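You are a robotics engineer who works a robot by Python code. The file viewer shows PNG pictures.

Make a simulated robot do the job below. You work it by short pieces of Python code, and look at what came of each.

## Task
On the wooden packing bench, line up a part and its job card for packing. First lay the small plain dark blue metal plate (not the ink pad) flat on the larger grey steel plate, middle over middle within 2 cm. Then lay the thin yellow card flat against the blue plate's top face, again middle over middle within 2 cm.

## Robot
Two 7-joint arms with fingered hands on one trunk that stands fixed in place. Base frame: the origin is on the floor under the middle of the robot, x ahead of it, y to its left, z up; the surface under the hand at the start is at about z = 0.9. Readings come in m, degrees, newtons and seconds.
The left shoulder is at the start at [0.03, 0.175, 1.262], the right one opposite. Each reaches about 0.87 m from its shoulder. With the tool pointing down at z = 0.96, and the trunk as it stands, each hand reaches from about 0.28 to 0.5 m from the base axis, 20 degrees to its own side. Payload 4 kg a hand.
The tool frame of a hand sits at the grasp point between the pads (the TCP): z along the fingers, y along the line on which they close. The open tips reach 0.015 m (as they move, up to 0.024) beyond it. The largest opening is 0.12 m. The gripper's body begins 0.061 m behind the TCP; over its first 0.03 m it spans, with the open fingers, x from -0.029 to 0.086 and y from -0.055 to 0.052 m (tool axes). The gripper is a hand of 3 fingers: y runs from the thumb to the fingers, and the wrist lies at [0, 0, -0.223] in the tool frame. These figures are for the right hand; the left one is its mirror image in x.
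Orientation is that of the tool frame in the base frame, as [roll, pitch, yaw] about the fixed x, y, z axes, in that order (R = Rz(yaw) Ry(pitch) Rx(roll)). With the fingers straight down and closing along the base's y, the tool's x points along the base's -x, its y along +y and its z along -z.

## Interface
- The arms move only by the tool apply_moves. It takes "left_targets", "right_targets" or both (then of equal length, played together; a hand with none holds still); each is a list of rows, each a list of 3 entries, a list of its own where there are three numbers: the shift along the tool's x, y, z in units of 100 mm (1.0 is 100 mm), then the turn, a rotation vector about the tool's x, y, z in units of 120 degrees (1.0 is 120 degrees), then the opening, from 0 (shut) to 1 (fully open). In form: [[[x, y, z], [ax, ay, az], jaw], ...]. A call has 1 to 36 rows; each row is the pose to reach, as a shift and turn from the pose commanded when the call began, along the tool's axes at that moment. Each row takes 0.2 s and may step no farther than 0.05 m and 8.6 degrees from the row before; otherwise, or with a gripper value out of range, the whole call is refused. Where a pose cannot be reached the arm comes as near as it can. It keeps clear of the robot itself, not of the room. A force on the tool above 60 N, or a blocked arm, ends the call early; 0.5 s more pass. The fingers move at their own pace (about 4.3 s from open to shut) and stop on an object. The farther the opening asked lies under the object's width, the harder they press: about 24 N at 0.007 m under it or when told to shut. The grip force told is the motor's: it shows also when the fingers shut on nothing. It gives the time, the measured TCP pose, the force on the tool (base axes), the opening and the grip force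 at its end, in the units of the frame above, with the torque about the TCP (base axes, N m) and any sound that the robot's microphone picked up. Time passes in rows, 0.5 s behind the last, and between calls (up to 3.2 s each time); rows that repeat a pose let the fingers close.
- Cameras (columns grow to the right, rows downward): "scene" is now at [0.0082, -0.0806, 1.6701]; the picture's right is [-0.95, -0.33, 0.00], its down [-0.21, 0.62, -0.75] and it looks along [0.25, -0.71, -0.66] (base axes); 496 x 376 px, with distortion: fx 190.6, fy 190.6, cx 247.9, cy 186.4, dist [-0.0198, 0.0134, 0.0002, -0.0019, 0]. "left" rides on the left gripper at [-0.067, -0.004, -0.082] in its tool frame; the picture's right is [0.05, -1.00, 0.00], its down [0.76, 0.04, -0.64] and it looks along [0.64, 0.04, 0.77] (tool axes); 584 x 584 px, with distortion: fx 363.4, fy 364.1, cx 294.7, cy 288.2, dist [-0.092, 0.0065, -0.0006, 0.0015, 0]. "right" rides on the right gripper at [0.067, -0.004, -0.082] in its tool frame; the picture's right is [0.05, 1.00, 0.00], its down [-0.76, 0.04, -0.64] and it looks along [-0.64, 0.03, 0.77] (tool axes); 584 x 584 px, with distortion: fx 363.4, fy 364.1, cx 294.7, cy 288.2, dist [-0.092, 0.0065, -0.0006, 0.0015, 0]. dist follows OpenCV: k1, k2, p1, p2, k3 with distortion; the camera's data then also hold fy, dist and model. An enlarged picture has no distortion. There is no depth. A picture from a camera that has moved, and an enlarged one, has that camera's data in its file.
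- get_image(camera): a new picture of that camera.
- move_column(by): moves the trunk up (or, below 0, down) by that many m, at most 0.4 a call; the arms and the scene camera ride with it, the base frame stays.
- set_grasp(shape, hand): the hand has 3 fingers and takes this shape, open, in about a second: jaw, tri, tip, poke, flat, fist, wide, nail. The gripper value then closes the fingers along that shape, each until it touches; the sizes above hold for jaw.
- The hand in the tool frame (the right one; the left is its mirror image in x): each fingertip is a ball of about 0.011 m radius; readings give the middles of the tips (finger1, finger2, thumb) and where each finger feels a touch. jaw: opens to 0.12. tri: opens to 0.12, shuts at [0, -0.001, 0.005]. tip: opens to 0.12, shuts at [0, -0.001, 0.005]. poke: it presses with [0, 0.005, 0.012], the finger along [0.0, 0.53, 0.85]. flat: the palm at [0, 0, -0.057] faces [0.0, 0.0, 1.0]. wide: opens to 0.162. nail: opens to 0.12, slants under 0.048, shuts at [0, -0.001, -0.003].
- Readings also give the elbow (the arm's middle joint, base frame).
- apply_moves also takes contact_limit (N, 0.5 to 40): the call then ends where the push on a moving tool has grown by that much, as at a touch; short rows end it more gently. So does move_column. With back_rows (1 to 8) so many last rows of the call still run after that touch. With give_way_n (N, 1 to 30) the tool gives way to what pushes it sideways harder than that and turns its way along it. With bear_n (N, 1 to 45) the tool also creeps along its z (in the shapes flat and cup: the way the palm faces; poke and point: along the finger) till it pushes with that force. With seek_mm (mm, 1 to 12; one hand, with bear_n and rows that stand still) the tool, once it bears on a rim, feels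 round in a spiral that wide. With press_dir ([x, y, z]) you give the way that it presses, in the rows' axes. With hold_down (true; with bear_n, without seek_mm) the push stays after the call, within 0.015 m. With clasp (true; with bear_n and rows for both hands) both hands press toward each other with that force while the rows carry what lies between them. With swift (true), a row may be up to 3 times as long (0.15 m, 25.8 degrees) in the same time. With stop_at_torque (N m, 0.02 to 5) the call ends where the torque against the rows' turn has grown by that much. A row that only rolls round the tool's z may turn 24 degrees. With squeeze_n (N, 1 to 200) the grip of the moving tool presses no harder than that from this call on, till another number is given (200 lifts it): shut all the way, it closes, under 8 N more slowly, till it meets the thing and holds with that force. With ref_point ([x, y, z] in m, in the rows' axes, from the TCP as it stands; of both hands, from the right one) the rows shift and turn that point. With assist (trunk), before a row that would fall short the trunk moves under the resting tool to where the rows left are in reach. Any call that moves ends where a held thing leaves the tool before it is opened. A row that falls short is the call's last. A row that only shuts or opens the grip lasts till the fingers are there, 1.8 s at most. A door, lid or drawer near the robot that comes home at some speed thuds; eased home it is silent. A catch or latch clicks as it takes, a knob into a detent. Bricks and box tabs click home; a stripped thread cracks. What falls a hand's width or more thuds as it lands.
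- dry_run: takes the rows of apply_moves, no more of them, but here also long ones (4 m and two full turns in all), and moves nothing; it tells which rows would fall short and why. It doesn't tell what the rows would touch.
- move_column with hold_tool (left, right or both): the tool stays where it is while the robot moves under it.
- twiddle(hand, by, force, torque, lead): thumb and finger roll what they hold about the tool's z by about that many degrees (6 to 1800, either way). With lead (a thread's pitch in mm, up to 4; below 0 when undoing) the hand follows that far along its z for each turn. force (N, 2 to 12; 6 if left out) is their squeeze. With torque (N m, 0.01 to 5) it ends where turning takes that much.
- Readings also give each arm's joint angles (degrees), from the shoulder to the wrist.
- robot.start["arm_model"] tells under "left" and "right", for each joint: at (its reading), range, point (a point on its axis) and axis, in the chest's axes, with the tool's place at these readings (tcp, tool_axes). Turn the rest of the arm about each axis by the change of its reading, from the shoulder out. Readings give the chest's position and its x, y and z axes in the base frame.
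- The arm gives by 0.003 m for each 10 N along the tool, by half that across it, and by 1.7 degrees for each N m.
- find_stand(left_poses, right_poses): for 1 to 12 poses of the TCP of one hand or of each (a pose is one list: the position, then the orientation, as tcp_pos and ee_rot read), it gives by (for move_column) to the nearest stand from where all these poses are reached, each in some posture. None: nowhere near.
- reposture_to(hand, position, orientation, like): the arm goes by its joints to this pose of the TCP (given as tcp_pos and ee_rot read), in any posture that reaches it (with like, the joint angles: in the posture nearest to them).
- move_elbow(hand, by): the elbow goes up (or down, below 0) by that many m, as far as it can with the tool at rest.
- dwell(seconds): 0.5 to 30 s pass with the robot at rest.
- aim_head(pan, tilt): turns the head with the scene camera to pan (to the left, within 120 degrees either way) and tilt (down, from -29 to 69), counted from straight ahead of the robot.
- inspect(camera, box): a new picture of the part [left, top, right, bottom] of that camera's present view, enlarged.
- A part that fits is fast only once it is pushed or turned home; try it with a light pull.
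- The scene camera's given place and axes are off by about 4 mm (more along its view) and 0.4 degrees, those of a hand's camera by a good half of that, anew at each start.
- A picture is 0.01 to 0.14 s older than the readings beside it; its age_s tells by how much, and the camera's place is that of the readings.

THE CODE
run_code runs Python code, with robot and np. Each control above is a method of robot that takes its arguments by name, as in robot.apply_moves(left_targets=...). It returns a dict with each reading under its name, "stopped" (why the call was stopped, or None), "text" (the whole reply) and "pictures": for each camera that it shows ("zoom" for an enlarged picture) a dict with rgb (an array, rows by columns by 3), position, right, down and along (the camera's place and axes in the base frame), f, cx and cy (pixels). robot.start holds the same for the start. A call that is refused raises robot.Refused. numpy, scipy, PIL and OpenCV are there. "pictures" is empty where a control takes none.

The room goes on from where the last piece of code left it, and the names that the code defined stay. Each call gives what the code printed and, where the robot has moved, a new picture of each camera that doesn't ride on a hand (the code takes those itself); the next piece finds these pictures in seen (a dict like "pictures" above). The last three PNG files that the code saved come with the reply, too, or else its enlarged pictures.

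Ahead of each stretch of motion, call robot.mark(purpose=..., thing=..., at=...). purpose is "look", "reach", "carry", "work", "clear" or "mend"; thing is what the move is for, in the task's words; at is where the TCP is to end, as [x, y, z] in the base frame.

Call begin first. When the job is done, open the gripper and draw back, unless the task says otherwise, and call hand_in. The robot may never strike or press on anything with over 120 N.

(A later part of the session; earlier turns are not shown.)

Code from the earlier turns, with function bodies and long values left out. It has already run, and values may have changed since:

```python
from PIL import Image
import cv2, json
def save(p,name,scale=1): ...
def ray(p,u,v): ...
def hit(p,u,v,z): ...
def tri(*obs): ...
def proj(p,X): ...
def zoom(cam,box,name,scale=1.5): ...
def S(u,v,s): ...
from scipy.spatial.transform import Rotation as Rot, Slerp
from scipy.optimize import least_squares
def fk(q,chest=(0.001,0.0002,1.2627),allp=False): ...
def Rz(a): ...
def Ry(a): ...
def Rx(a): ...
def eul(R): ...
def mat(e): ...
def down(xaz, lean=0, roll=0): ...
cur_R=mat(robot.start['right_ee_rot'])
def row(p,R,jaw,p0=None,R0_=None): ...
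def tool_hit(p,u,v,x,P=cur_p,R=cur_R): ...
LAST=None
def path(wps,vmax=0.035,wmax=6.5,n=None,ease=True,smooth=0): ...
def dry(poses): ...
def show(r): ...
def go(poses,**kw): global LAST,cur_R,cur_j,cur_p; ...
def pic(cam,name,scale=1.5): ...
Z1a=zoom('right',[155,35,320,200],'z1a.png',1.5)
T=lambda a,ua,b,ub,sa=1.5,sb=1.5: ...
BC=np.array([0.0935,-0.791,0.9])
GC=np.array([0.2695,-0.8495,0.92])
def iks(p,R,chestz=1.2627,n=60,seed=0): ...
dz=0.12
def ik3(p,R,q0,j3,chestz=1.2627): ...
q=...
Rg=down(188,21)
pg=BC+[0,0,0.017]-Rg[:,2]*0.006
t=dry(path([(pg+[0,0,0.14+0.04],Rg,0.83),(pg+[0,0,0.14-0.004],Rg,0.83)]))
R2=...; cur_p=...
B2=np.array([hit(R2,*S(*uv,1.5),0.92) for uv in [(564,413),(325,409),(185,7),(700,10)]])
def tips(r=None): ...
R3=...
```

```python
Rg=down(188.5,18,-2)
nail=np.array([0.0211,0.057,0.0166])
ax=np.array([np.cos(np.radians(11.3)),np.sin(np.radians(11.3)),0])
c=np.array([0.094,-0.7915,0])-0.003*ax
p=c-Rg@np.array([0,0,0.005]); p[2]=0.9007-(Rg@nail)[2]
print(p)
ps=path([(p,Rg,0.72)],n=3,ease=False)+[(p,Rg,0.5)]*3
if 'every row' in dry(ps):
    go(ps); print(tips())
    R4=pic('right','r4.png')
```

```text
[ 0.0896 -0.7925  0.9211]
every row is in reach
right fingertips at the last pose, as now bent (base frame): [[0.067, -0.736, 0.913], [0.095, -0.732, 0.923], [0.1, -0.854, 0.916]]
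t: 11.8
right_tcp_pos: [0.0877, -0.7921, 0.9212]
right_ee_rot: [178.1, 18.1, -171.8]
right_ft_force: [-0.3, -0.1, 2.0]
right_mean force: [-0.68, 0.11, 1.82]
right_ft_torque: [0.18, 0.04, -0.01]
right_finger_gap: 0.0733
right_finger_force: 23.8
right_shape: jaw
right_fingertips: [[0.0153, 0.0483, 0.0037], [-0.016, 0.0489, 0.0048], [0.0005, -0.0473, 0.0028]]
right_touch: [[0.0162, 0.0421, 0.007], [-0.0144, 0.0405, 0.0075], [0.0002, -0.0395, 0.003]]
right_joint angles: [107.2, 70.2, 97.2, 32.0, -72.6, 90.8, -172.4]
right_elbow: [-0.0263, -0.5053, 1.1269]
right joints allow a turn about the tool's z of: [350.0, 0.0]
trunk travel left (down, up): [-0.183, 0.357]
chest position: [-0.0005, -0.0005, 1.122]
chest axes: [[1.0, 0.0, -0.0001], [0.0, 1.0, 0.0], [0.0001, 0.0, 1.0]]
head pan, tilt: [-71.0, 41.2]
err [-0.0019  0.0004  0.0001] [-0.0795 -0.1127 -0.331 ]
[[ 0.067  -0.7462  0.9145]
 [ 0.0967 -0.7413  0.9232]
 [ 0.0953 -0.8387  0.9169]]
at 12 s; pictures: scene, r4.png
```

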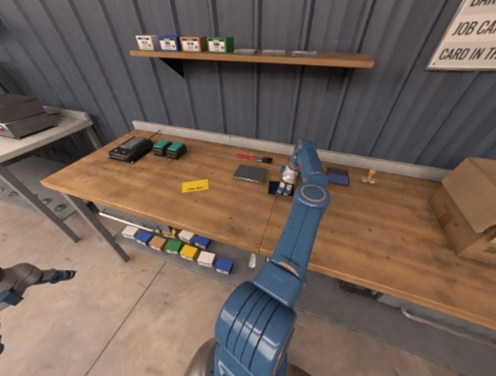

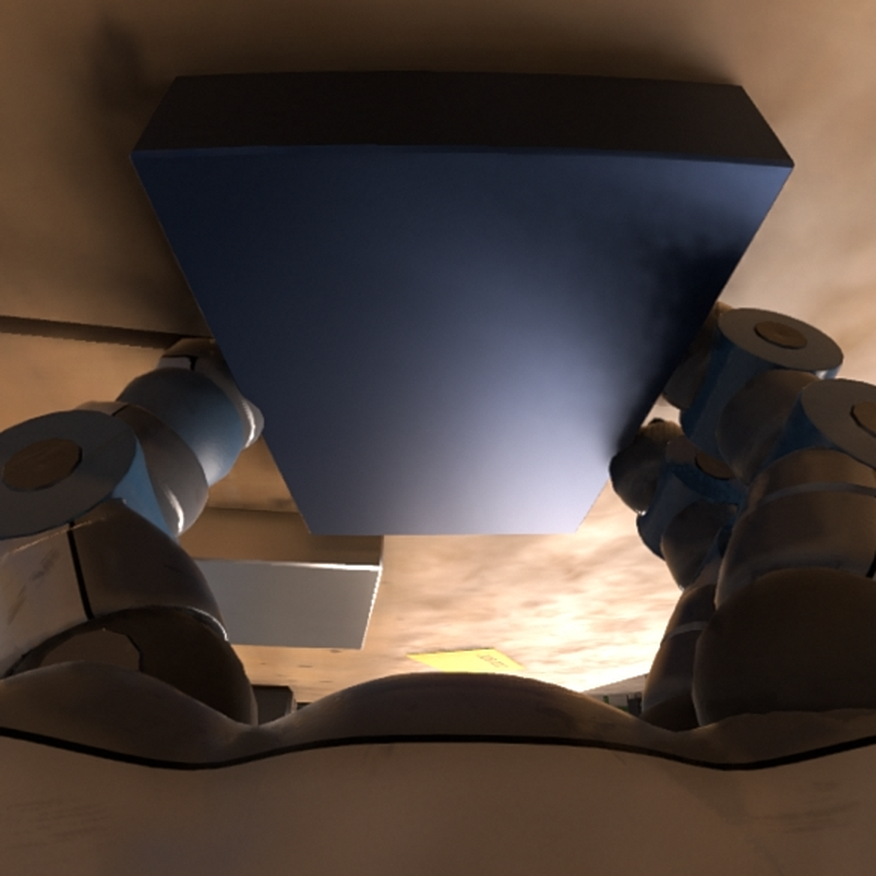

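```python
B4=np.array([hit(R4,*S(*uv,1.5),0.9205) for uv in [(577,533),(311,534),(131,154),(794,164)]]);print(B4,B4.mean(0))
Pg=np.array(LAST['right_tcp_pos']);Rgm=mat(LAST['right_ee_rot'])
robot.mark(purpose='carry',thing='small dark blue metal plate',at=[0.268,-0.84,0.942])
p0=cur_p.copy()
go([(p0+[0,0,h],Rg,0.5) for h in (0.002,0.005,0.009,0.013)]); print(tips())
R5=pic('right','r5.png')
```

```text
[[ 0.1474 -0.7375  0.9205]
 [ 0.1615 -0.8178  0.9205]
 [ 0.0422 -0.8397  0.9205]
 [ 0.0277 -0.7604  0.9205]] [ 0.0947 -0.7889  0.9205]
t: 13.2
right_tcp_pos: [0.0906, -0.7942, 0.9307]
right_ee_rot: [178.3, 18.1, -171.7]
right_ft_force: [-0.7, 0.7, -4.6]
right_ft_torque: [0.06, -0.08, 0.01]
right_finger_gap: 0.0708
right_finger_force: 24.4
right_shape: jaw
right_fingertips: [[0.0167, 0.0488, 0.0049], [-0.0158, 0.0435, 0.005], [0.0005, -0.0456, 0.0025]]
right_touch: [[0.0164, 0.0427, 0.0038], [-0.0171, 0.0435, 0.0149], [0.0009, -0.0373, 0.0041]]
right_joint angles: [106.9, 69.3, 98.0, 31.3, -72.9, 91.7, -172.4]
right_elbow: [-0.0263, -0.5033, 1.1323]
right joints allow a turn about the tool's z of: [350.0, 0.0]
trunk travel left (down, up): [-0.183, 0.357]
chest position: [-0.0003, -0.001, 1.122]
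chest axes: [[1.0, 0.0, -0.0004], [0.0, 1.0, 0.0005], [0.0004, -0.0005, 1.0]]
head pan, tilt: [-71.0, 41.2]
err [ 0.001  -0.0017 -0.0034] [-0.2676 -0.1406 -0.293 ]
[[ 0.0689 -0.7479  0.9222]
 [ 0.1003 -0.7487  0.9321]
 [ 0.0979 -0.8391  0.9269]]
at 13 s; pictures: scene, r5.png
```

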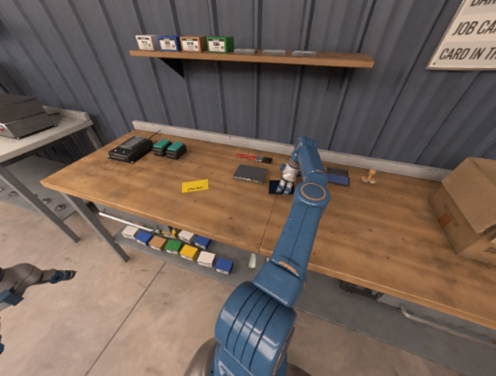

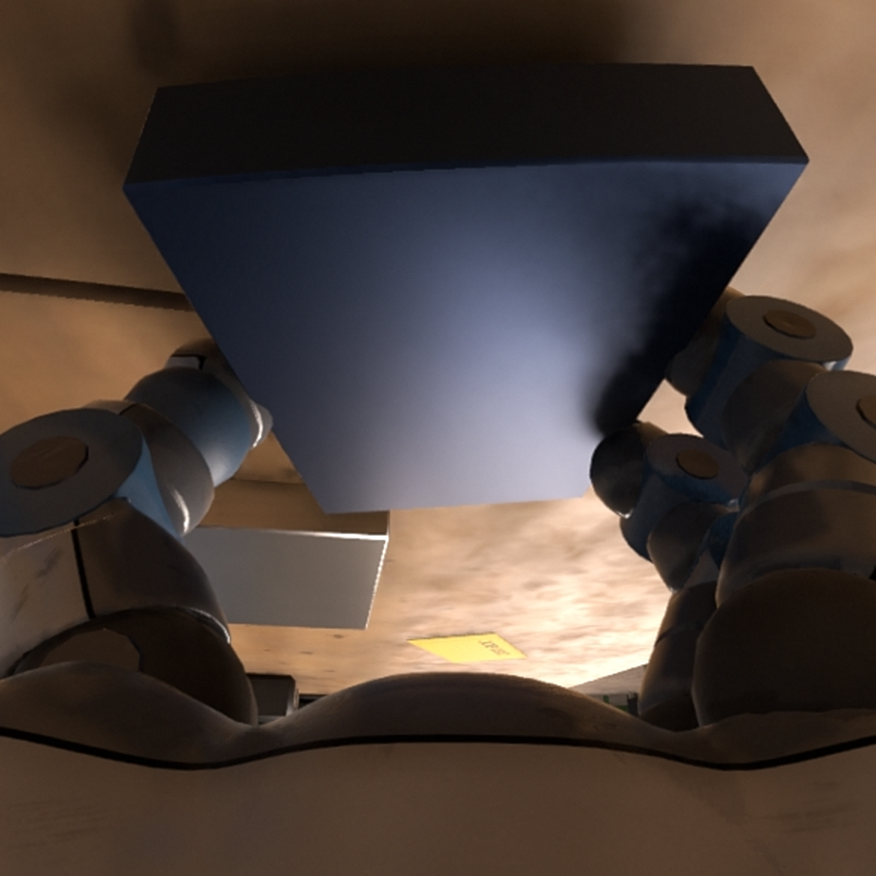

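```python
def fitbox(obs,c0,R0_):
    # obs: list of (picture, model point, (u,v))
    def f(x):
        R=Rot.from_rotvec(x[3:]).as_matrix()@R0_
        return np.concatenate([(proj(p,x[:3]+R@np.array(m))-np.array(uv))*360/p['f'] for p,m,uv in obs])
    s=least_squares(f,np.r_[c0,0,0,0]); return s.x[:3],Rot.from_rotvec(s.x[3:]).as_matrix()@R0_,np.abs(s.fun).max()
MB=[(0.06,0.04,0.01),(0.06,-0.04,0.01),(-0.06,-0.04,0.01),(-0.06,0.04,0.01),(-0.06,-0.04,-0.01),(-0.06,0.04,-0.01)]
bot=np.array([(0.06,0.04,-0.01),(0.06,-0.04,-0.01),(-0.06,-0.04,-0.01),(-0.06,0.04,-0.01)])
for P_,uvs in ((R3,[(571,517),(305,515),(80,146),(774,146),(134,61),(724,57)]),(R4,[(577,533),(311,534),(131,154),(794,164),(177,77),(741,85)]),(R5,[(586,496),(328,514),(123,187),(809,160),(158,88),(752,66)])):
    c,R,e=fitbox([(P_,m,S(*uv,1.5)) for m,uv in zip(MB,uvs)],BC+[0,0,0.01],Rz(11)); print(c,eul(R),e,(c+bot@R.T)[:,2])
R5b=pic('right','r5b.png');Z5=zoom('scene',[258,168,308,205],'z5.png',2)
```

```text
[ 0.0951 -0.7918  0.9116] [-0.1492  0.1681 11.3358] 1.0267466151467954 [0.9013 0.9015 0.9019 0.9017]
[ 0.0937 -0.7892  0.9111] [ 0.3012 -0.1135 10.6393] 0.633876073875257 [0.9015 0.9011 0.9008 0.9012]
[ 0.0922 -0.7901  0.9192] [-2.5859  5.8106 12.3547] 1.1689042921124504 [0.9013 0.9049 0.9171 0.9135]
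at 13 s; pictures: r5b.png, z5.png
```

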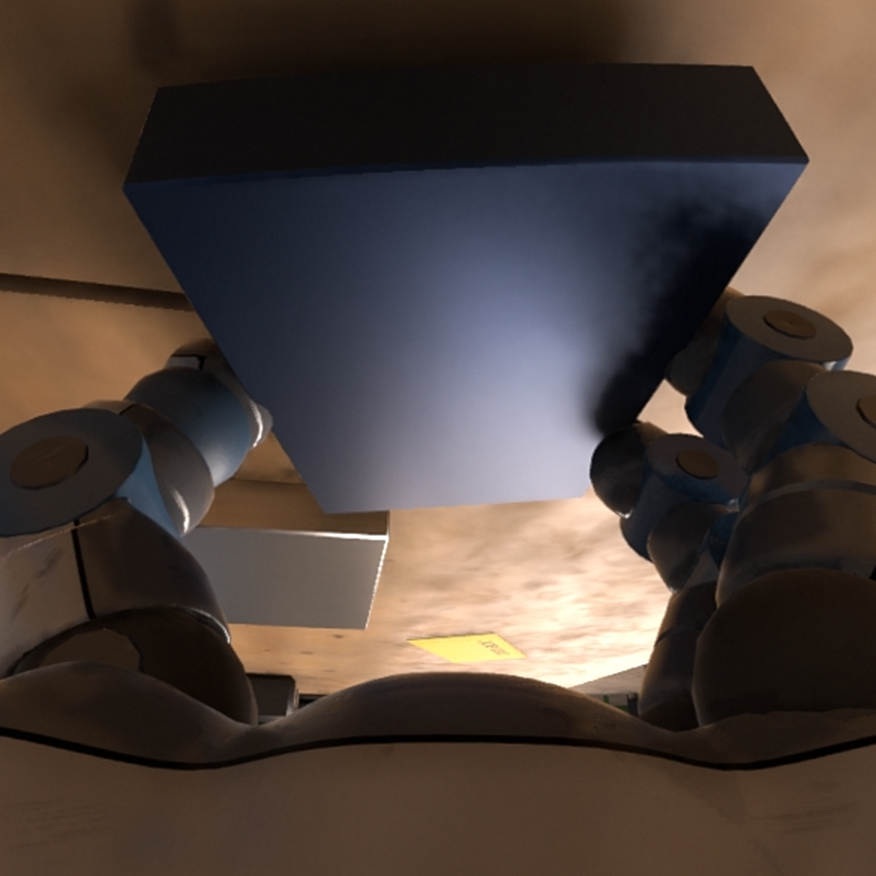

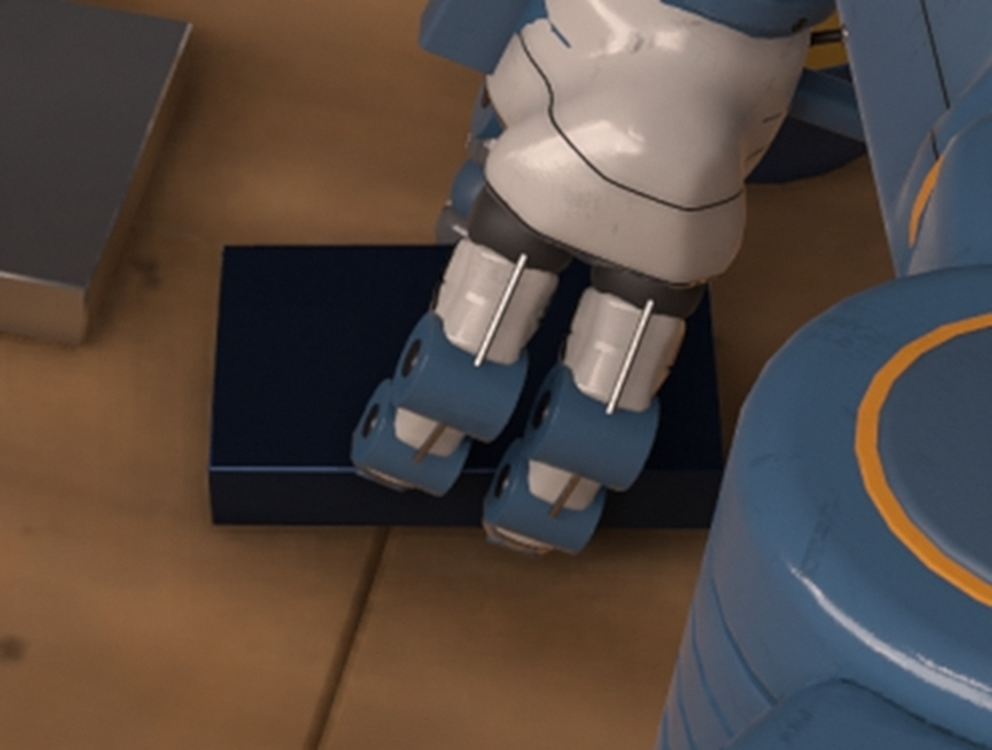

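```python
Rg2=down(191,8,-1)
nail=np.array([0.0211,0.061,0.0163])
c=np.array([0.0925,-0.7905,0])-0.004*ax
p2=c-Rg2@np.array([0,0,0.005]); p2[2]=0.9012-(Rg2@nail)[2]; print(p2)
robot.mark(purpose='mend',thing='small dark blue metal plate',at=[float(x) for x in p2])
ps=[(p0+[0,0,h],Rg,0.5) for h in (0.009,0.005,0.002,0.0005)]+[(p0+[0,0,0.0005],Rg,0.78)]
sl=Slerp([0,1],Rot.from_matrix([Rg,Rg2]))
for s in (0.25,0.55,0.85,1): ps.append(((p0+[0,0,0.001])*(1-s)+p2*s,sl(s).as_matrix(),0.78))
if 'every row' in dry(ps):
    go(ps); print(tips()); R6=pic('right','r6.png')
```

```text
[ 0.0879 -0.7915  0.9192]
every row is in reach
right fingertips at the last pose, as now bent (base frame): [[0.062, -0.747, 0.912], [0.095, -0.746, 0.917], [0.097, -0.838, 0.916]]
t: 16.1
right_tcp_pos: [0.0866, -0.7922, 0.9198]
right_ee_rot: [179.2, 8.0, -169.0]
right_ft_force: [-0.3, -0.3, -0.4]
right_ft_torque: [0.05, -0.01, -0.01]
right_finger_gap: 0.0932
right_finger_force: 0.1
right_shape: jaw
right_fingertips: [[0.0149, 0.0576, 0.0052], [-0.0155, 0.0575, 0.0039], [0.0005, -0.0584, 0.0033]]
right_joint angles: [107.4, 69.1, 96.2, 39.0, -81.2, 90.6, -168.1]
right_elbow: [-0.0295, -0.5026, 1.1316]
right joints allow a turn about the tool's z of: [340.0, 0.0]
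trunk travel left (down, up): [-0.183, 0.357]
chest position: [-0.0006, -0.0005, 1.122]
chest axes: [[1.0, 0.0, 0.0], [0.0, 1.0, 0.0], [0.0, 0.0, 1.0]]
head pan, tilt: [-71.0, 41.2]
err [-0.0013 -0.0007  0.0006] [-0.1944 -0.0378 -0.0278]
[[ 0.0617 -0.7383  0.9134]
 [ 0.0911 -0.7327  0.9189]
 [ 0.0978 -0.8495  0.9157]]
at 16 s; pictures: scene, r6.png
```

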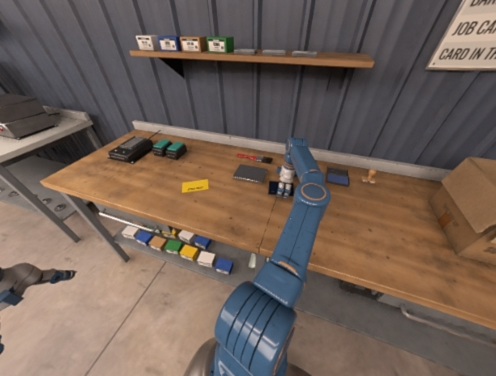

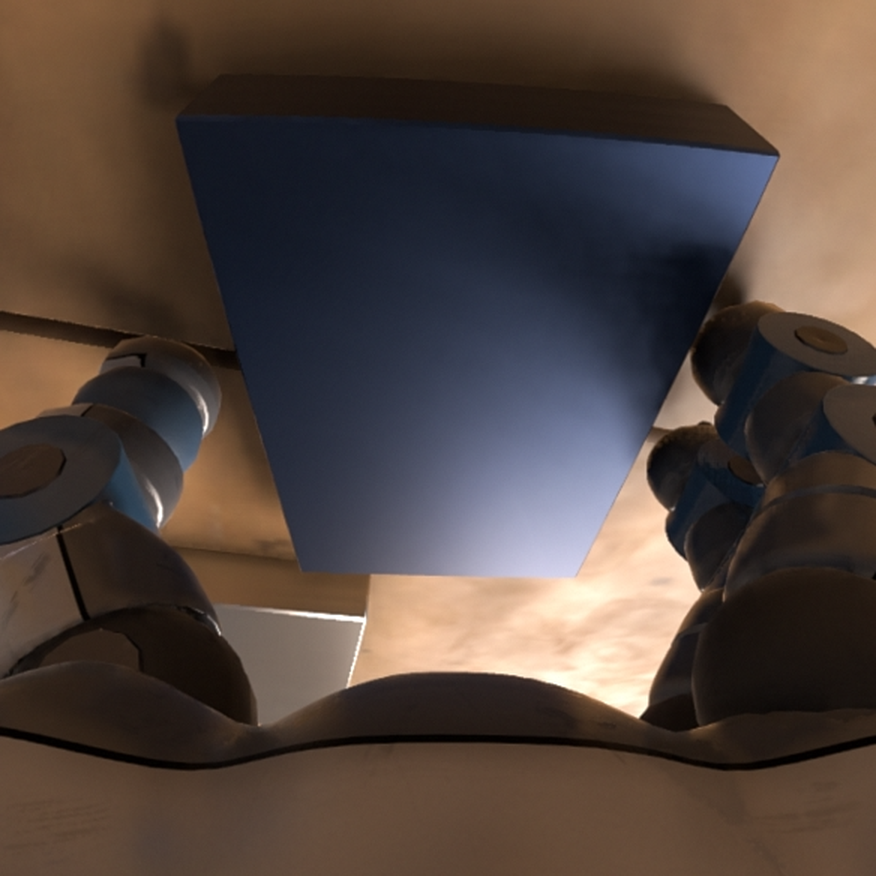

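```python
uvs=[(577,577),(300,571),(176,119),(780,155),(222,74),(725,105)]
c6,Rb6,e=fitbox([(R6,m,S(*uv,1.5)) for m,uv in zip(MB,uvs)],BC+[0,0,0.01],Rz(11)); print(c6,eul(Rb6),e)
az=eul(Rb6)[2]; ax=Rz(az)[:,0]
Rg2=down(180+az,7,-1)
c=c6-0.003*ax
p3=c-Rg2@np.array([0,0,0.005]); p3[2]=0.9168; print(p3)
go([(p3,Rg2,0.72),(p3,Rg2,0.68),(p3,Rg2,0.5),(p3,Rg2,0.5)],squeeze_n=18); print(tips())
R7=pic('right','r7.png')
```

```text
[ 0.0924 -0.7885  0.9103] [ 0.0654  0.0058 11.0705] 0.9144972432513324
[ 0.0888 -0.7893  0.9168]
t: 17.7
right_tcp_pos: [0.0871, -0.7903, 0.9193]
right_ee_rot: [179.0, 6.8, -169.1]
right_ft_force: [-0.5, 0.3, 4.0]
right_mean force: [-0.17, 0.78, 3.44]
right_ft_torque: [0.18, 0.18, 0.02]
right_finger_gap: 0.0745
right_finger_force: 18.9
right_shape: jaw
right_fingertips: [[0.0149, 0.048, 0.0041], [-0.0146, 0.0484, 0.0047], [0.0001, -0.0483, 0.0034]]
right_touch: [[0.0182, 0.0453, 0.01], [-0.0149, 0.0404, 0.0053], [0.0011, -0.0427, 0.0055]]
right_joint angles: [108.0, 69.0, 95.6, 41.2, -81.6, 90.4, -166.4]
right_elbow: [-0.0321, -0.5061, 1.1313]
right joints allow a turn about the tool's z of: [340.0, 0.0]
trunk travel left (down, up): [-0.183, 0.357]
chest position: [-0.0005, -0.0002, 1.122]
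chest axes: [[1.0, 0.0, -0.0002], [0.0, 1.0, -0.0004], [0.0002, 0.0004, 1.0]]
head pan, tilt: [-71.0, 41.2]
err [-0.0017 -0.001   0.0025] [-0.0381  0.1963 -0.1705]
[[ 0.0639 -0.7458  0.9143]
 [ 0.0926 -0.7399  0.9172]
 [ 0.0966 -0.8376  0.9151]]
at 18 s; pictures: scene, r7.png
```

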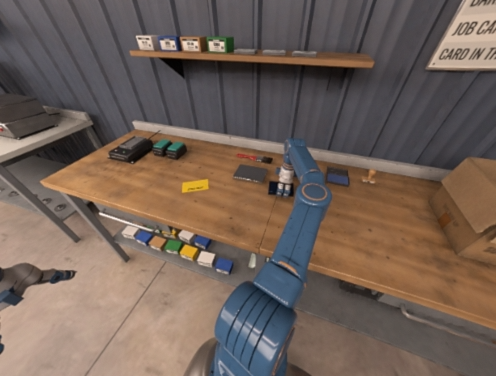

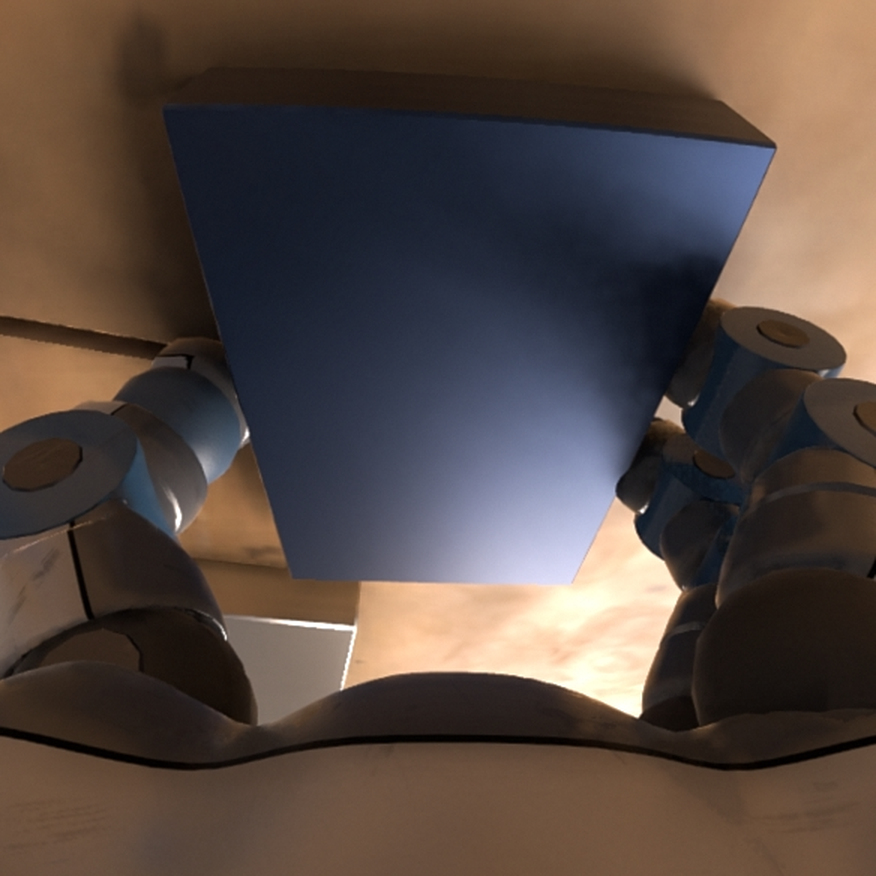

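```python
robot.mark(purpose='carry',thing='small dark blue metal plate',at=[0.268,-0.84,0.94])
p0=cur_p.copy()
go([(p0+[0,0,h],Rg2,0.5) for h in (0.003,0.007,0.012,0.017)]); print(tips())
R8=pic('right','r8.png')
```

```text
t: 18.9
right_tcp_pos: [0.089, -0.7904, 0.9334]
right_ee_rot: [179.3, 7.0, -169.0]
right_ft_force: [0.6, -0.1, -4.6]
right_ft_torque: [0.0, 0.03, 0.03]
right_finger_gap: 0.074
right_finger_force: 18.2
right_shape: jaw
right_fingertips: [[0.0149, 0.0485, 0.004], [-0.0146, 0.0484, 0.0047], [-0.0001, -0.0489, 0.0028]]
right_touch: [[0.0149, 0.04, 0.0034], [-0.0149, 0.04, 0.0043], [0.0003, -0.0396, 0.0042]]
right_joint angles: [108.2, 67.5, 95.8, 41.2, -80.5, 91.3, -166.5]
right_elbow: [-0.0326, -0.5042, 1.1414]
right joints allow a turn about the tool's z of: [340.0, 0.0]
trunk travel left (down, up): [-0.183, 0.357]
chest position: [-0.0004, -0.001, 1.1219]
chest axes: [[1.0, 0.0, -0.0003], [0.0, 1.0, 0.0005], [0.0003, -0.0005, 1.0]]
head pan, tilt: [-71.0, 41.2]
err [ 0.0002 -0.0011 -0.0004] [-0.2923 -0.057  -0.1071]
[[ 0.0656 -0.7455  0.9282]
 [ 0.0945 -0.74    0.9311]
 [ 0.0988 -0.8383  0.93  ]]
at 19 s; pictures: scene, r8.png
```

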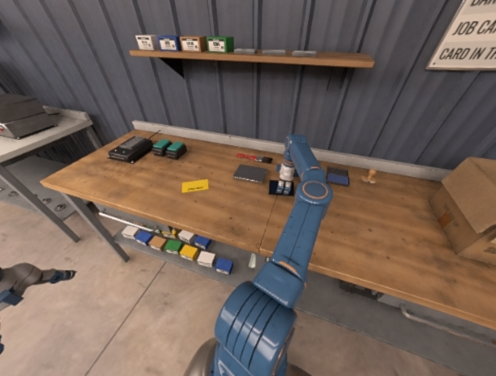

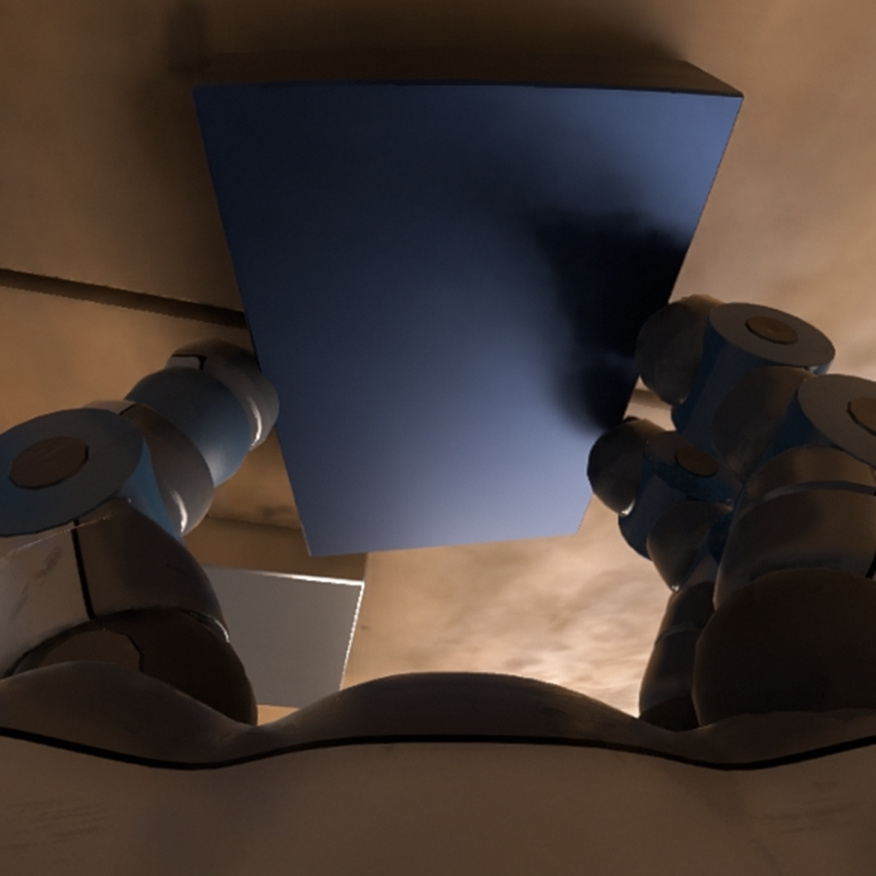

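```python
r=robot.get_image(camera='right'); print(r['text']); R9=r['pictures']['right']; save(R9,'r9.png',1.5)
uvs=[(579,534),(310,556),(194,87),(744,96)]
c,R,e=fitbox([(R8,m,S(*uv,1.5)) for m,uv in zip(MB,uvs)]+[(R8,MB[5],S(686,61,1.5))],BC+[0,0,0.01],Rz(11)); print(c,eul(R),e,(c+bot@R.T)[:,2])
print(R8['position'],R9['position'])
Z9=zoom('scene',[258,168,308,205],'z9.png',2)
Z9b=zoom('right',[370,170,584,400],'z9b.png',1.5)
```

```text
taken
[ 0.09   -0.7873  0.9154] [-6.4813 -0.3338 11.9961] 0.9888770477703371 [0.9013 0.9103 0.9096 0.9006]
[ 0.0129 -0.8102  1.0105] [ 0.0129 -0.8102  1.0105]
at 19 s; pictures: r9.png, z9.png, z9b.png
```

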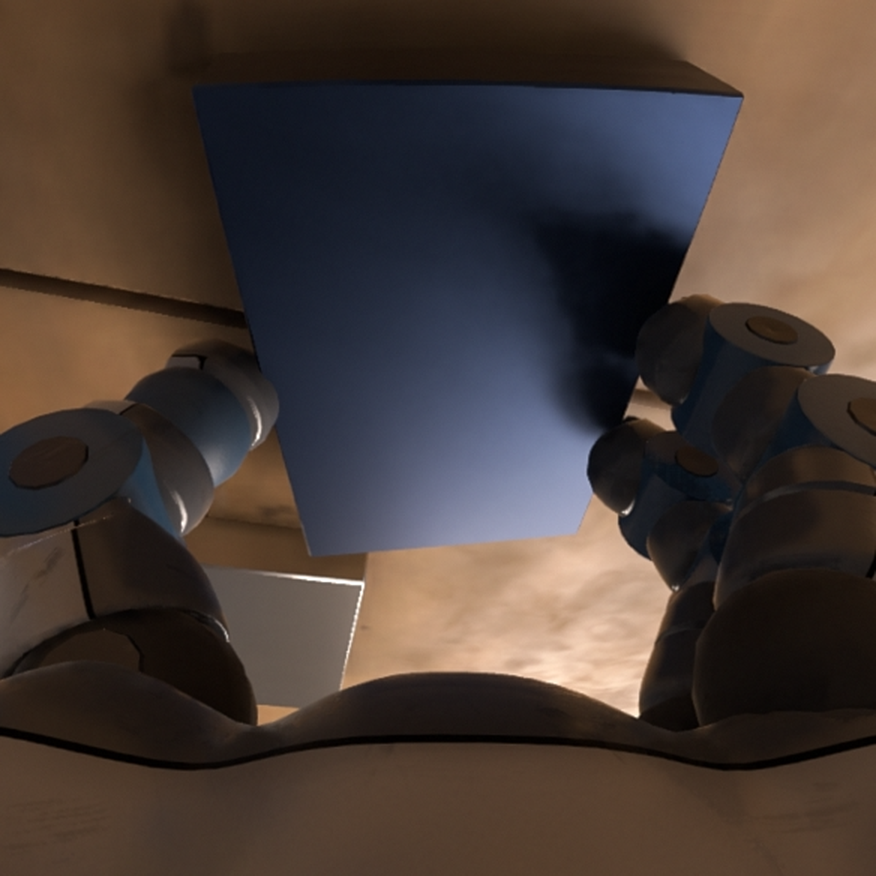

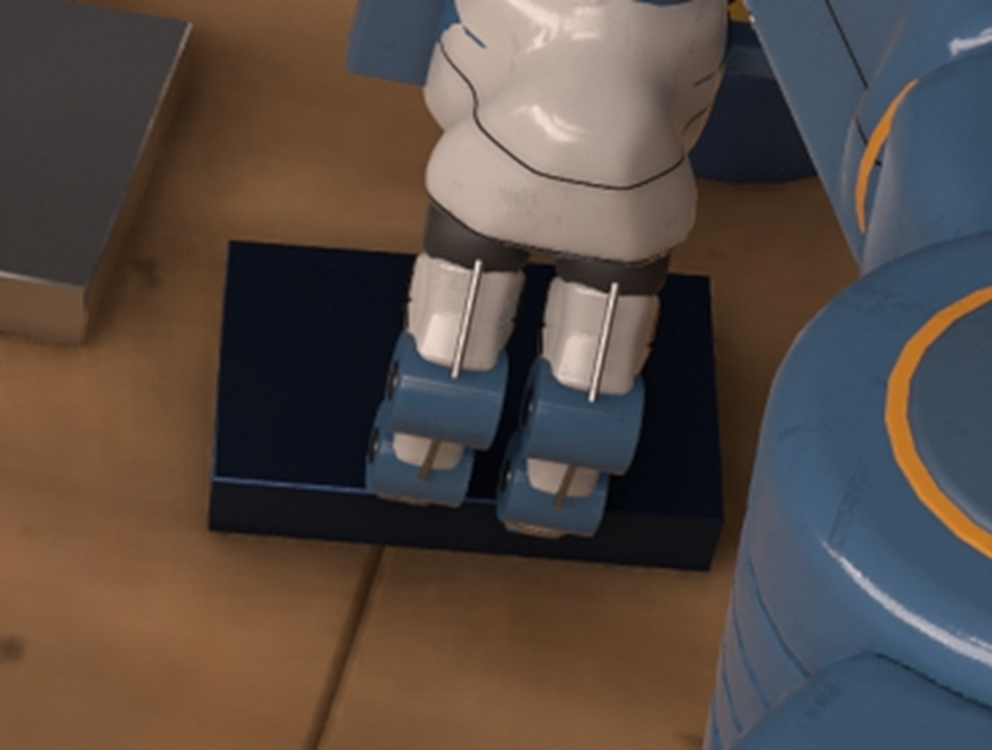

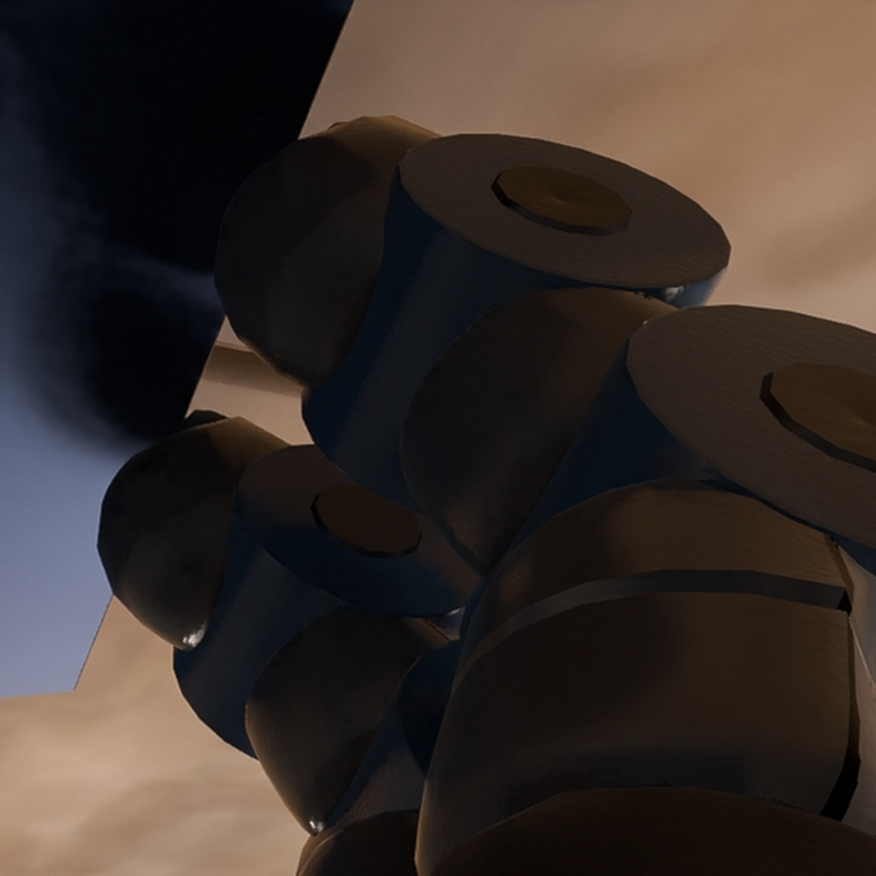

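```python
Pm=np.array(LAST['right_tcp_pos']);Rm=mat(LAST['right_ee_rot'])
print('top edges in tool',[(Rm.T@(c+R@np.array(m)-Pm)) for m in [(0,0.04,0.01),(0,-0.04,0.01)]])
im=np.array(Image.open('r9.png'))
for t,rad in zip(LAST['right_fingertips'],(0.0102,0.0102,0.012)):
    X=Pm+Rm@np.array(t)
    for d in Rot.random(300,random_state=0).apply([0,0,rad]):
        v=X-R9['position']; v/=np.linalg.norm(v); d=d-v*(d@v); d*=rad/np.linalg.norm(d)
        u=proj(R9,X+d)*1.5; cv2.circle(im,(int(u[0]),int(u[1])),1,(0,255,0),-1)
for t in LAST['right_touch']:
    u=proj(R9,Pm+Rm@np.array(t))*1.5; cv2.circle(im,(int(u[0]),int(u[1])),3,(255,0,0),-1)
Image.fromarray(im).save('ov.png')
print(R8['age_s'],R9['age_s'],r.keys())
for nm,P_,uv1,uv2 in (('R6',R6,(820,339),(876,421)),('R7',R7,(780,333),(868,417)),('R8',R8,(772,330),(866,413))):
    print(nm,tool_hit(R8,*S(*uv1,1.5),0.028,Pm,Rm),tool_hit(R8,*S(*uv2,1.5),0.029,Pm,Rm))
```

```text
top edges in tool [array([0.0007, 0.0436, 0.0132]), array([-0.0017, -0.0358,  0.0034])]
0.043 0.043 dict_keys(['stopped', 'text', 'taken', 'pictures'])
R6 [ 0.028   0.0615 -0.0099] [ 0.029   0.0559 -0.0332]
R7 [ 0.028   0.0546 -0.0088] [ 0.029   0.0552 -0.0324]
R8 [ 0.028   0.0536 -0.0079] [ 0.029   0.0554 -0.0315]
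at 19 s; pictures: ov.png
```

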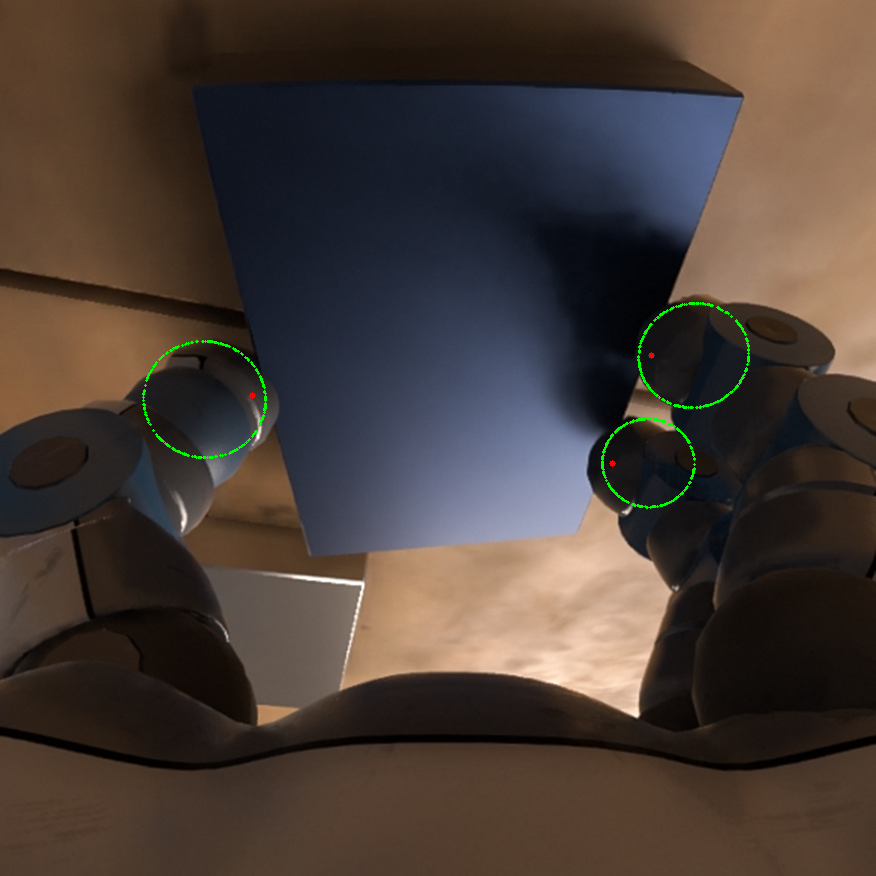

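```python
ax=Rz(12)[:,0]
Rg3=down(192,2,-0.5)
p3=np.array([0.0903,-0.7885,0])-0.002*ax; p3[2]=0.9185
robot.mark(purpose='mend',thing='small dark blue metal plate',at=[float(x) for x in p3])
sl=Slerp([0,1],Rot.from_matrix([cur_R,Rg3]))
ps=[(cur_p*(1-s)+p3*s,sl(s).as_matrix(),0.8) for s in (0.05,0.1,0.15,0.22,0.35,0.6,0.85,1)]
if 'every row' in dry(ps):
    go(ps,squeeze_n=200); print(tips()); R10=pic('right','r10.png')
```

```text
every row is in reach
right fingertips at the last pose, as now bent (base frame): [[0.064, -0.75, 0.914], [0.094, -0.744, 0.914], [0.097, -0.834, 0.915]]
t: 22.6
right_tcp_pos: [0.088, -0.7904, 0.9174]
right_ee_rot: [179.7, 1.9, -168.4]
right_ft_force: [0.5, 0.7, 0.0]
right_ft_torque: [0.01, -0.04, -0.03]
right_finger_gap: 0.0951
right_finger_force: 0.1
right_shape: jaw
right_fingertips: [[0.0154, 0.059, 0.0054], [-0.0144, 0.0585, 0.0053], [0.0002, -0.0601, 0.0032]]
right_joint angles: [107.7, 67.5, 92.2, 44.0, -83.0, 89.5, -164.2]
right_elbow: [-0.0291, -0.5037, 1.1417]
right joints allow a turn about the tool's z of: [340.0, 0.0]
trunk travel left (down, up): [-0.183, 0.357]
chest position: [-0.0004, -0.0004, 1.1219]
chest axes: [[1.0, 0.0, -0.0003], [0.0, 1.0, -0.0001], [0.0003, 0.0001, 1.0]]
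head pan, tilt: [-71.0, 41.2]
err [-0.0003 -0.0015 -0.0011] [-0.2161  0.057  -0.4068]
[[ 0.0612 -0.7356  0.9118]
 [ 0.0905 -0.7301  0.9129]
 [ 0.1    -0.8493  0.9139]]
at 23 s; pictures: scene, r10.png
```

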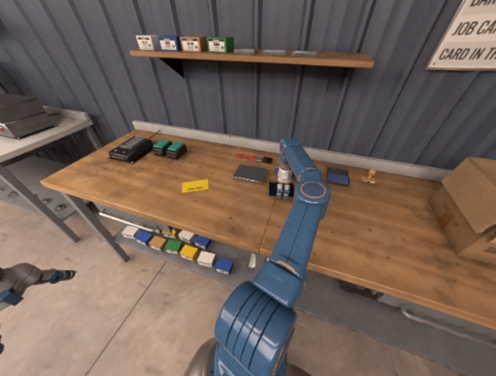

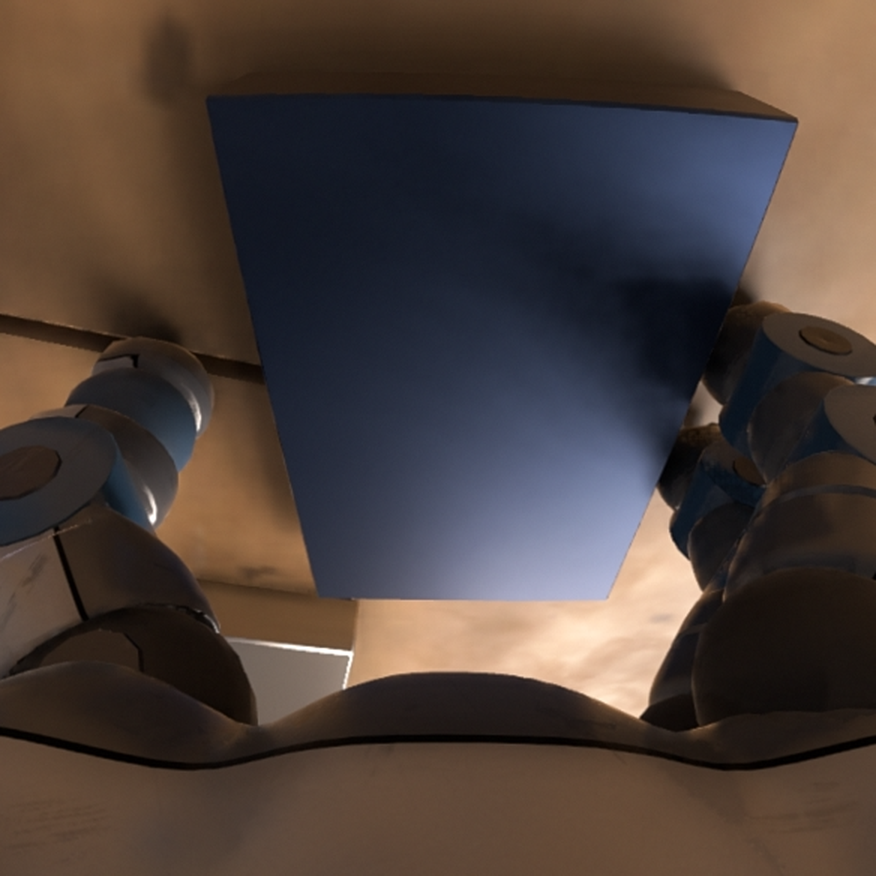

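```python
uvs=[(608,600),(318,597),(206,97),(799,120),(737,91)]
c10,Rb10,e=fitbox([(R10,m,S(*uv,1.5)) for m,uv in zip(MB[:4]+[MB[5]],uvs)],BC+[0,0,0.01],Rz(11)); print(c10,eul(Rb10),e)
az=eul(Rb10)[2]; ax=Rz(az)[:,0]
Rg3=down(180+az,2,-1)
p3=c10-0.001*ax+[0,0.001,0]; p3[2]=0.9175; print(p3)
robot.mark(purpose='mend',thing='small dark blue metal plate',at=[float(x) for x in p3])
go([(p3,Rg3,0.74),(p3,Rg3,0.5),(p3,Rg3,0.5)]); print(tips())
R11=pic('right','r11.png')
```

```text
[ 0.0889 -0.7827  0.9098] [ 0.0633 -0.1106 13.3646] 0.6013865023135387
[ 0.088  -0.7819  0.9175]
t: 24.0
right_tcp_pos: [0.0874, -0.7828, 0.9165]
right_ee_rot: [179.1, 1.8, -166.9]
right_ft_force: [0.1, -0.4, -1.0]
right_mean force: [0.24, -0.47, 0.31]
right_ft_torque: [0.02, 0.01, -0.01]
right_finger_gap: 0.074
right_finger_force: 24.0
right_shape: jaw
right_fingertips: [[0.0147, 0.0474, 0.0053], [-0.0152, 0.0486, 0.0052], [-0.0001, -0.0487, 0.0032]]
right_touch: [[0.0154, 0.04, 0.0057], [-0.0153, 0.0395, 0.005], [-0.0001, -0.0403, 0.0037]]
right_joint angles: [109.2, 67.3, 92.3, 46.9, -82.4, 89.7, -164.1]
right_elbow: [-0.0355, -0.5016, 1.1425]
right joints allow a turn about the tool's z of: [340.0, 0.0]
trunk travel left (down, up): [-0.183, 0.357]
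chest position: [-0.0004, -0.0009, 1.1219]
chest axes: [[1.0, 0.0, -0.0003], [0.0, 1.0, 0.0004], [0.0003, -0.0004, 1.0]]
head pan, tilt: [-71.0, 41.2]
err [-0.0006 -0.0009 -0.001 ] [-0.1431  0.1718 -0.2679]
[[ 0.0625 -0.7399  0.9115]
 [ 0.0913 -0.7319  0.9125]
 [ 0.0986 -0.8301  0.9125]]
at 24 s; pictures: scene, r11.png
```

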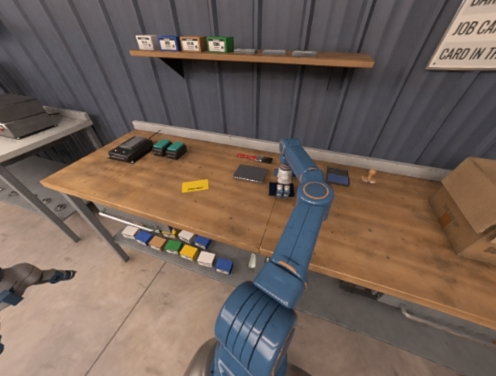

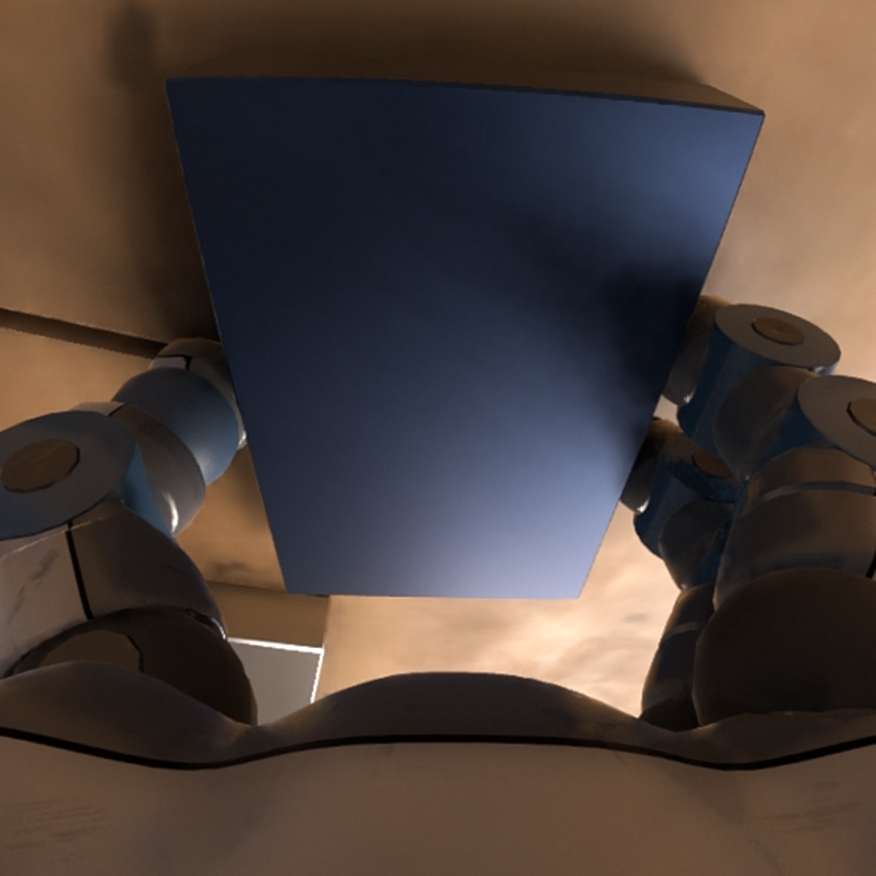

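```python
uvs=[(581,598),(287,593),(165,78),(765,112),(701,84)]
c11,Rb11,e=fitbox([(R11,m,S(*uv,1.5)) for m,uv in zip(MB[:4]+[MB[5]],uvs)],BC+[0,0,0.01],Rz(11)); print(c11,eul(Rb11),e)
Pm=np.array(LAST['right_tcp_pos']);Rm=mat(LAST['right_ee_rot'])
c11[2]=0.91; Rb11=Rz(eul(Rb11)[2])
botT=(c11+bot@Rb11.T-Pm)@Rm   # bottom corners in tool frame
print(botT)
SH=np.array([0.0293,-0.1755,1.122])
az0=180+az; az1=93; L1=19.5
Rf=down(az1,L1,-1)
ball=np.array([0,0,0.0043])
pf=np.array([0.2693,-0.8465,0])-Rf@ball
nailT=np.array([0.0211,0.051,0.0165]); pf[2]=0.9215-(Rf@nailT)[2]
dy=np.array([1,4,7.5]+[8.35]*9+[7.5,4,1.2]); cy=np.cumsum(dy)/dy.sum()
sx=np.array([0,0.005,0.04,0.12,0.22,0.33,0.44,0.55,0.66,0.76,0.85,0.92,0.97,0.995,1])
ln=np.array([0,0.01,0.05,0.12,0.2,0.29,0.39,0.49,0.59,0.69,0.79,0.88,0.96,1,1])
low=np.array([0.906,0.918,0.929,0.935,0.937,0.938,0.938,0.938,0.938,0.937,0.936,0.934,0.931,0.927,0.921])
pt=pf+Rz(az1)[:,0]*0.004
ps=[]
for a,s,l,z in zip(cy,sx,ln,low):
    R=down(az0+(az1-az0)*a,2+(L1-2)*l,-1); p=cur_p+(pt-cur_p)*s; p[2]=z-(botT@R.T)[:,2].min()
    ps.append((p,R,0.5))
pa=ps[-1][0]
for s in (0.4,0.75,1): ps.append((pa+(pf-pa)*s,Rf,0.5))
Rp=cur_R
for p,R,j in ps:
    print(p,round(np.linalg.norm(p-R[:,2]*0.2226-SH),4),round(np.degrees(Rot.from_matrix(Rp.T@R).magnitude()),2),(p+botT@R.T)[:,0].max().round(3)); Rp=R
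print(pa+botT@Rf.T)
dry(ps)
```

```text
[ 0.0894 -0.782   0.9115] [-0.6385 -0.3601 13.4628] 2.5597131705025435
[[-0.0613  0.0404  0.0191]
 [-0.0618 -0.0396  0.0178]
 [ 0.0581 -0.0403  0.014 ]
 [ 0.0586  0.0397  0.0153]]
[ 0.088  -0.7819  0.9228] 0.6145 1.0 0.157
[ 0.0889 -0.7822  0.9349] 0.615 4.0 0.156
[ 0.0952 -0.7843  0.9466] 0.6171 7.53 0.158
[ 0.1097 -0.789   0.9539] 0.621 8.44 0.177
[ 0.1278 -0.7949  0.9573] 0.6247 8.47 0.199
[ 0.1477 -0.8014  0.9598] 0.6278 8.5 0.222
[ 0.1676 -0.8079  0.9615] 0.6294 8.53 0.243
[ 0.1875 -0.8145  0.9632] 0.6305 8.53 0.262
[ 0.2074 -0.821   0.9648] 0.6316 8.53 0.28
[ 0.2255 -0.8269  0.9654] 0.6323 8.53 0.294
[ 0.2418 -0.8322  0.966 ] 0.6331 8.53 0.305
[ 0.2545 -0.8363  0.9655] 0.6339 8.5 0.311
[ 0.2635 -0.8393  0.9637] 0.635 7.63 0.313
[ 0.268  -0.8408  0.9603] 0.6362 4.06 0.313
[ 0.2689 -0.8411  0.9543] 0.6368 1.2 0.313
[ 0.269  -0.8427  0.9499] 0.638 0.0 0.313
[ 0.2691 -0.8441  0.946 ] 0.6391 0.0 0.313
[ 0.2691 -0.8451  0.9433] 0.64 0.0 0.313
[[ 0.3129 -0.9028  0.9575]
 [ 0.2331 -0.9075  0.9575]
 [ 0.2263 -0.7934  0.921 ]
 [ 0.3062 -0.7887  0.921 ]]
every row is in reach
right fingertips at the last pose, as now bent (base frame): [[0.316, -0.831, 0.935], [0.317, -0.86, 0.945], [0.22, -0.85, 0.94]]
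at 24 s; pictures: scene
```

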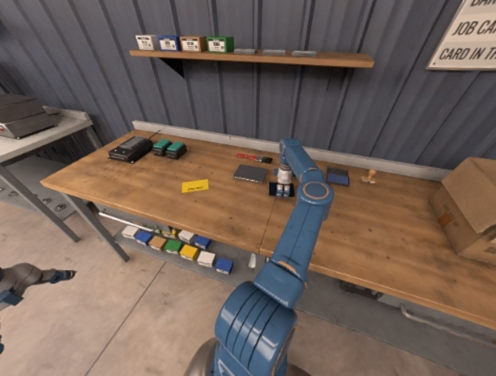

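```python
robot.mark(purpose='carry',thing='small dark blue metal plate',at=[float(x) for x in pf])
go(ps); print(tips())
R12=pic('right','r12.png'); Z12=zoom('scene',[222,145,282,195],'z12.png',2)
```

```text
t: 28.1
right_tcp_pos: [0.269, -0.8459, 0.9445]
right_ee_rot: [178.9, 19.3, 93.2]
right_ft_force: [-0.2, -0.7, -0.3]
right_ft_torque: [0.26, -0.06, -0.03]
right_finger_gap: 0.0736
right_finger_force: 24.0
right_shape: jaw
right_fingertips: [[0.0156, 0.0476, 0.0045], [-0.0152, 0.0486, 0.0052], [0.0006, -0.0485, 0.0037]]
right_touch: [[0.017, 0.0393, 0.0046], [-0.0152, 0.0396, 0.0052], [-0.0003, -0.0395, 0.0023]]
right_joint angles: [80.4, 66.2, 82.0, 25.6, -93.2, 74.5, -57.9]
right_elbow: [0.1149, -0.5001, 1.1412]
right joints allow a turn about the tool's z of: [240.0, -110.0]
trunk travel left (down, up): [-0.183, 0.357]
chest position: [-0.0003, -0.0008, 1.1219]
chest axes: [[1.0, 0.0, -0.0004], [0.0, 1.0, 0.0003], [0.0004, -0.0003, 1.0]]
head pan, tilt: [-71.0, 41.2]
err [-0.0001 -0.0008  0.0012] [ 0.2048 -0.0834  0.2332]
[[ 0.3158 -0.8297  0.936 ]
 [ 0.3185 -0.8589  0.9455]
 [ 0.2207 -0.8496  0.9399]]
at 28 s; pictures: scene, r12.png, z12.png
```

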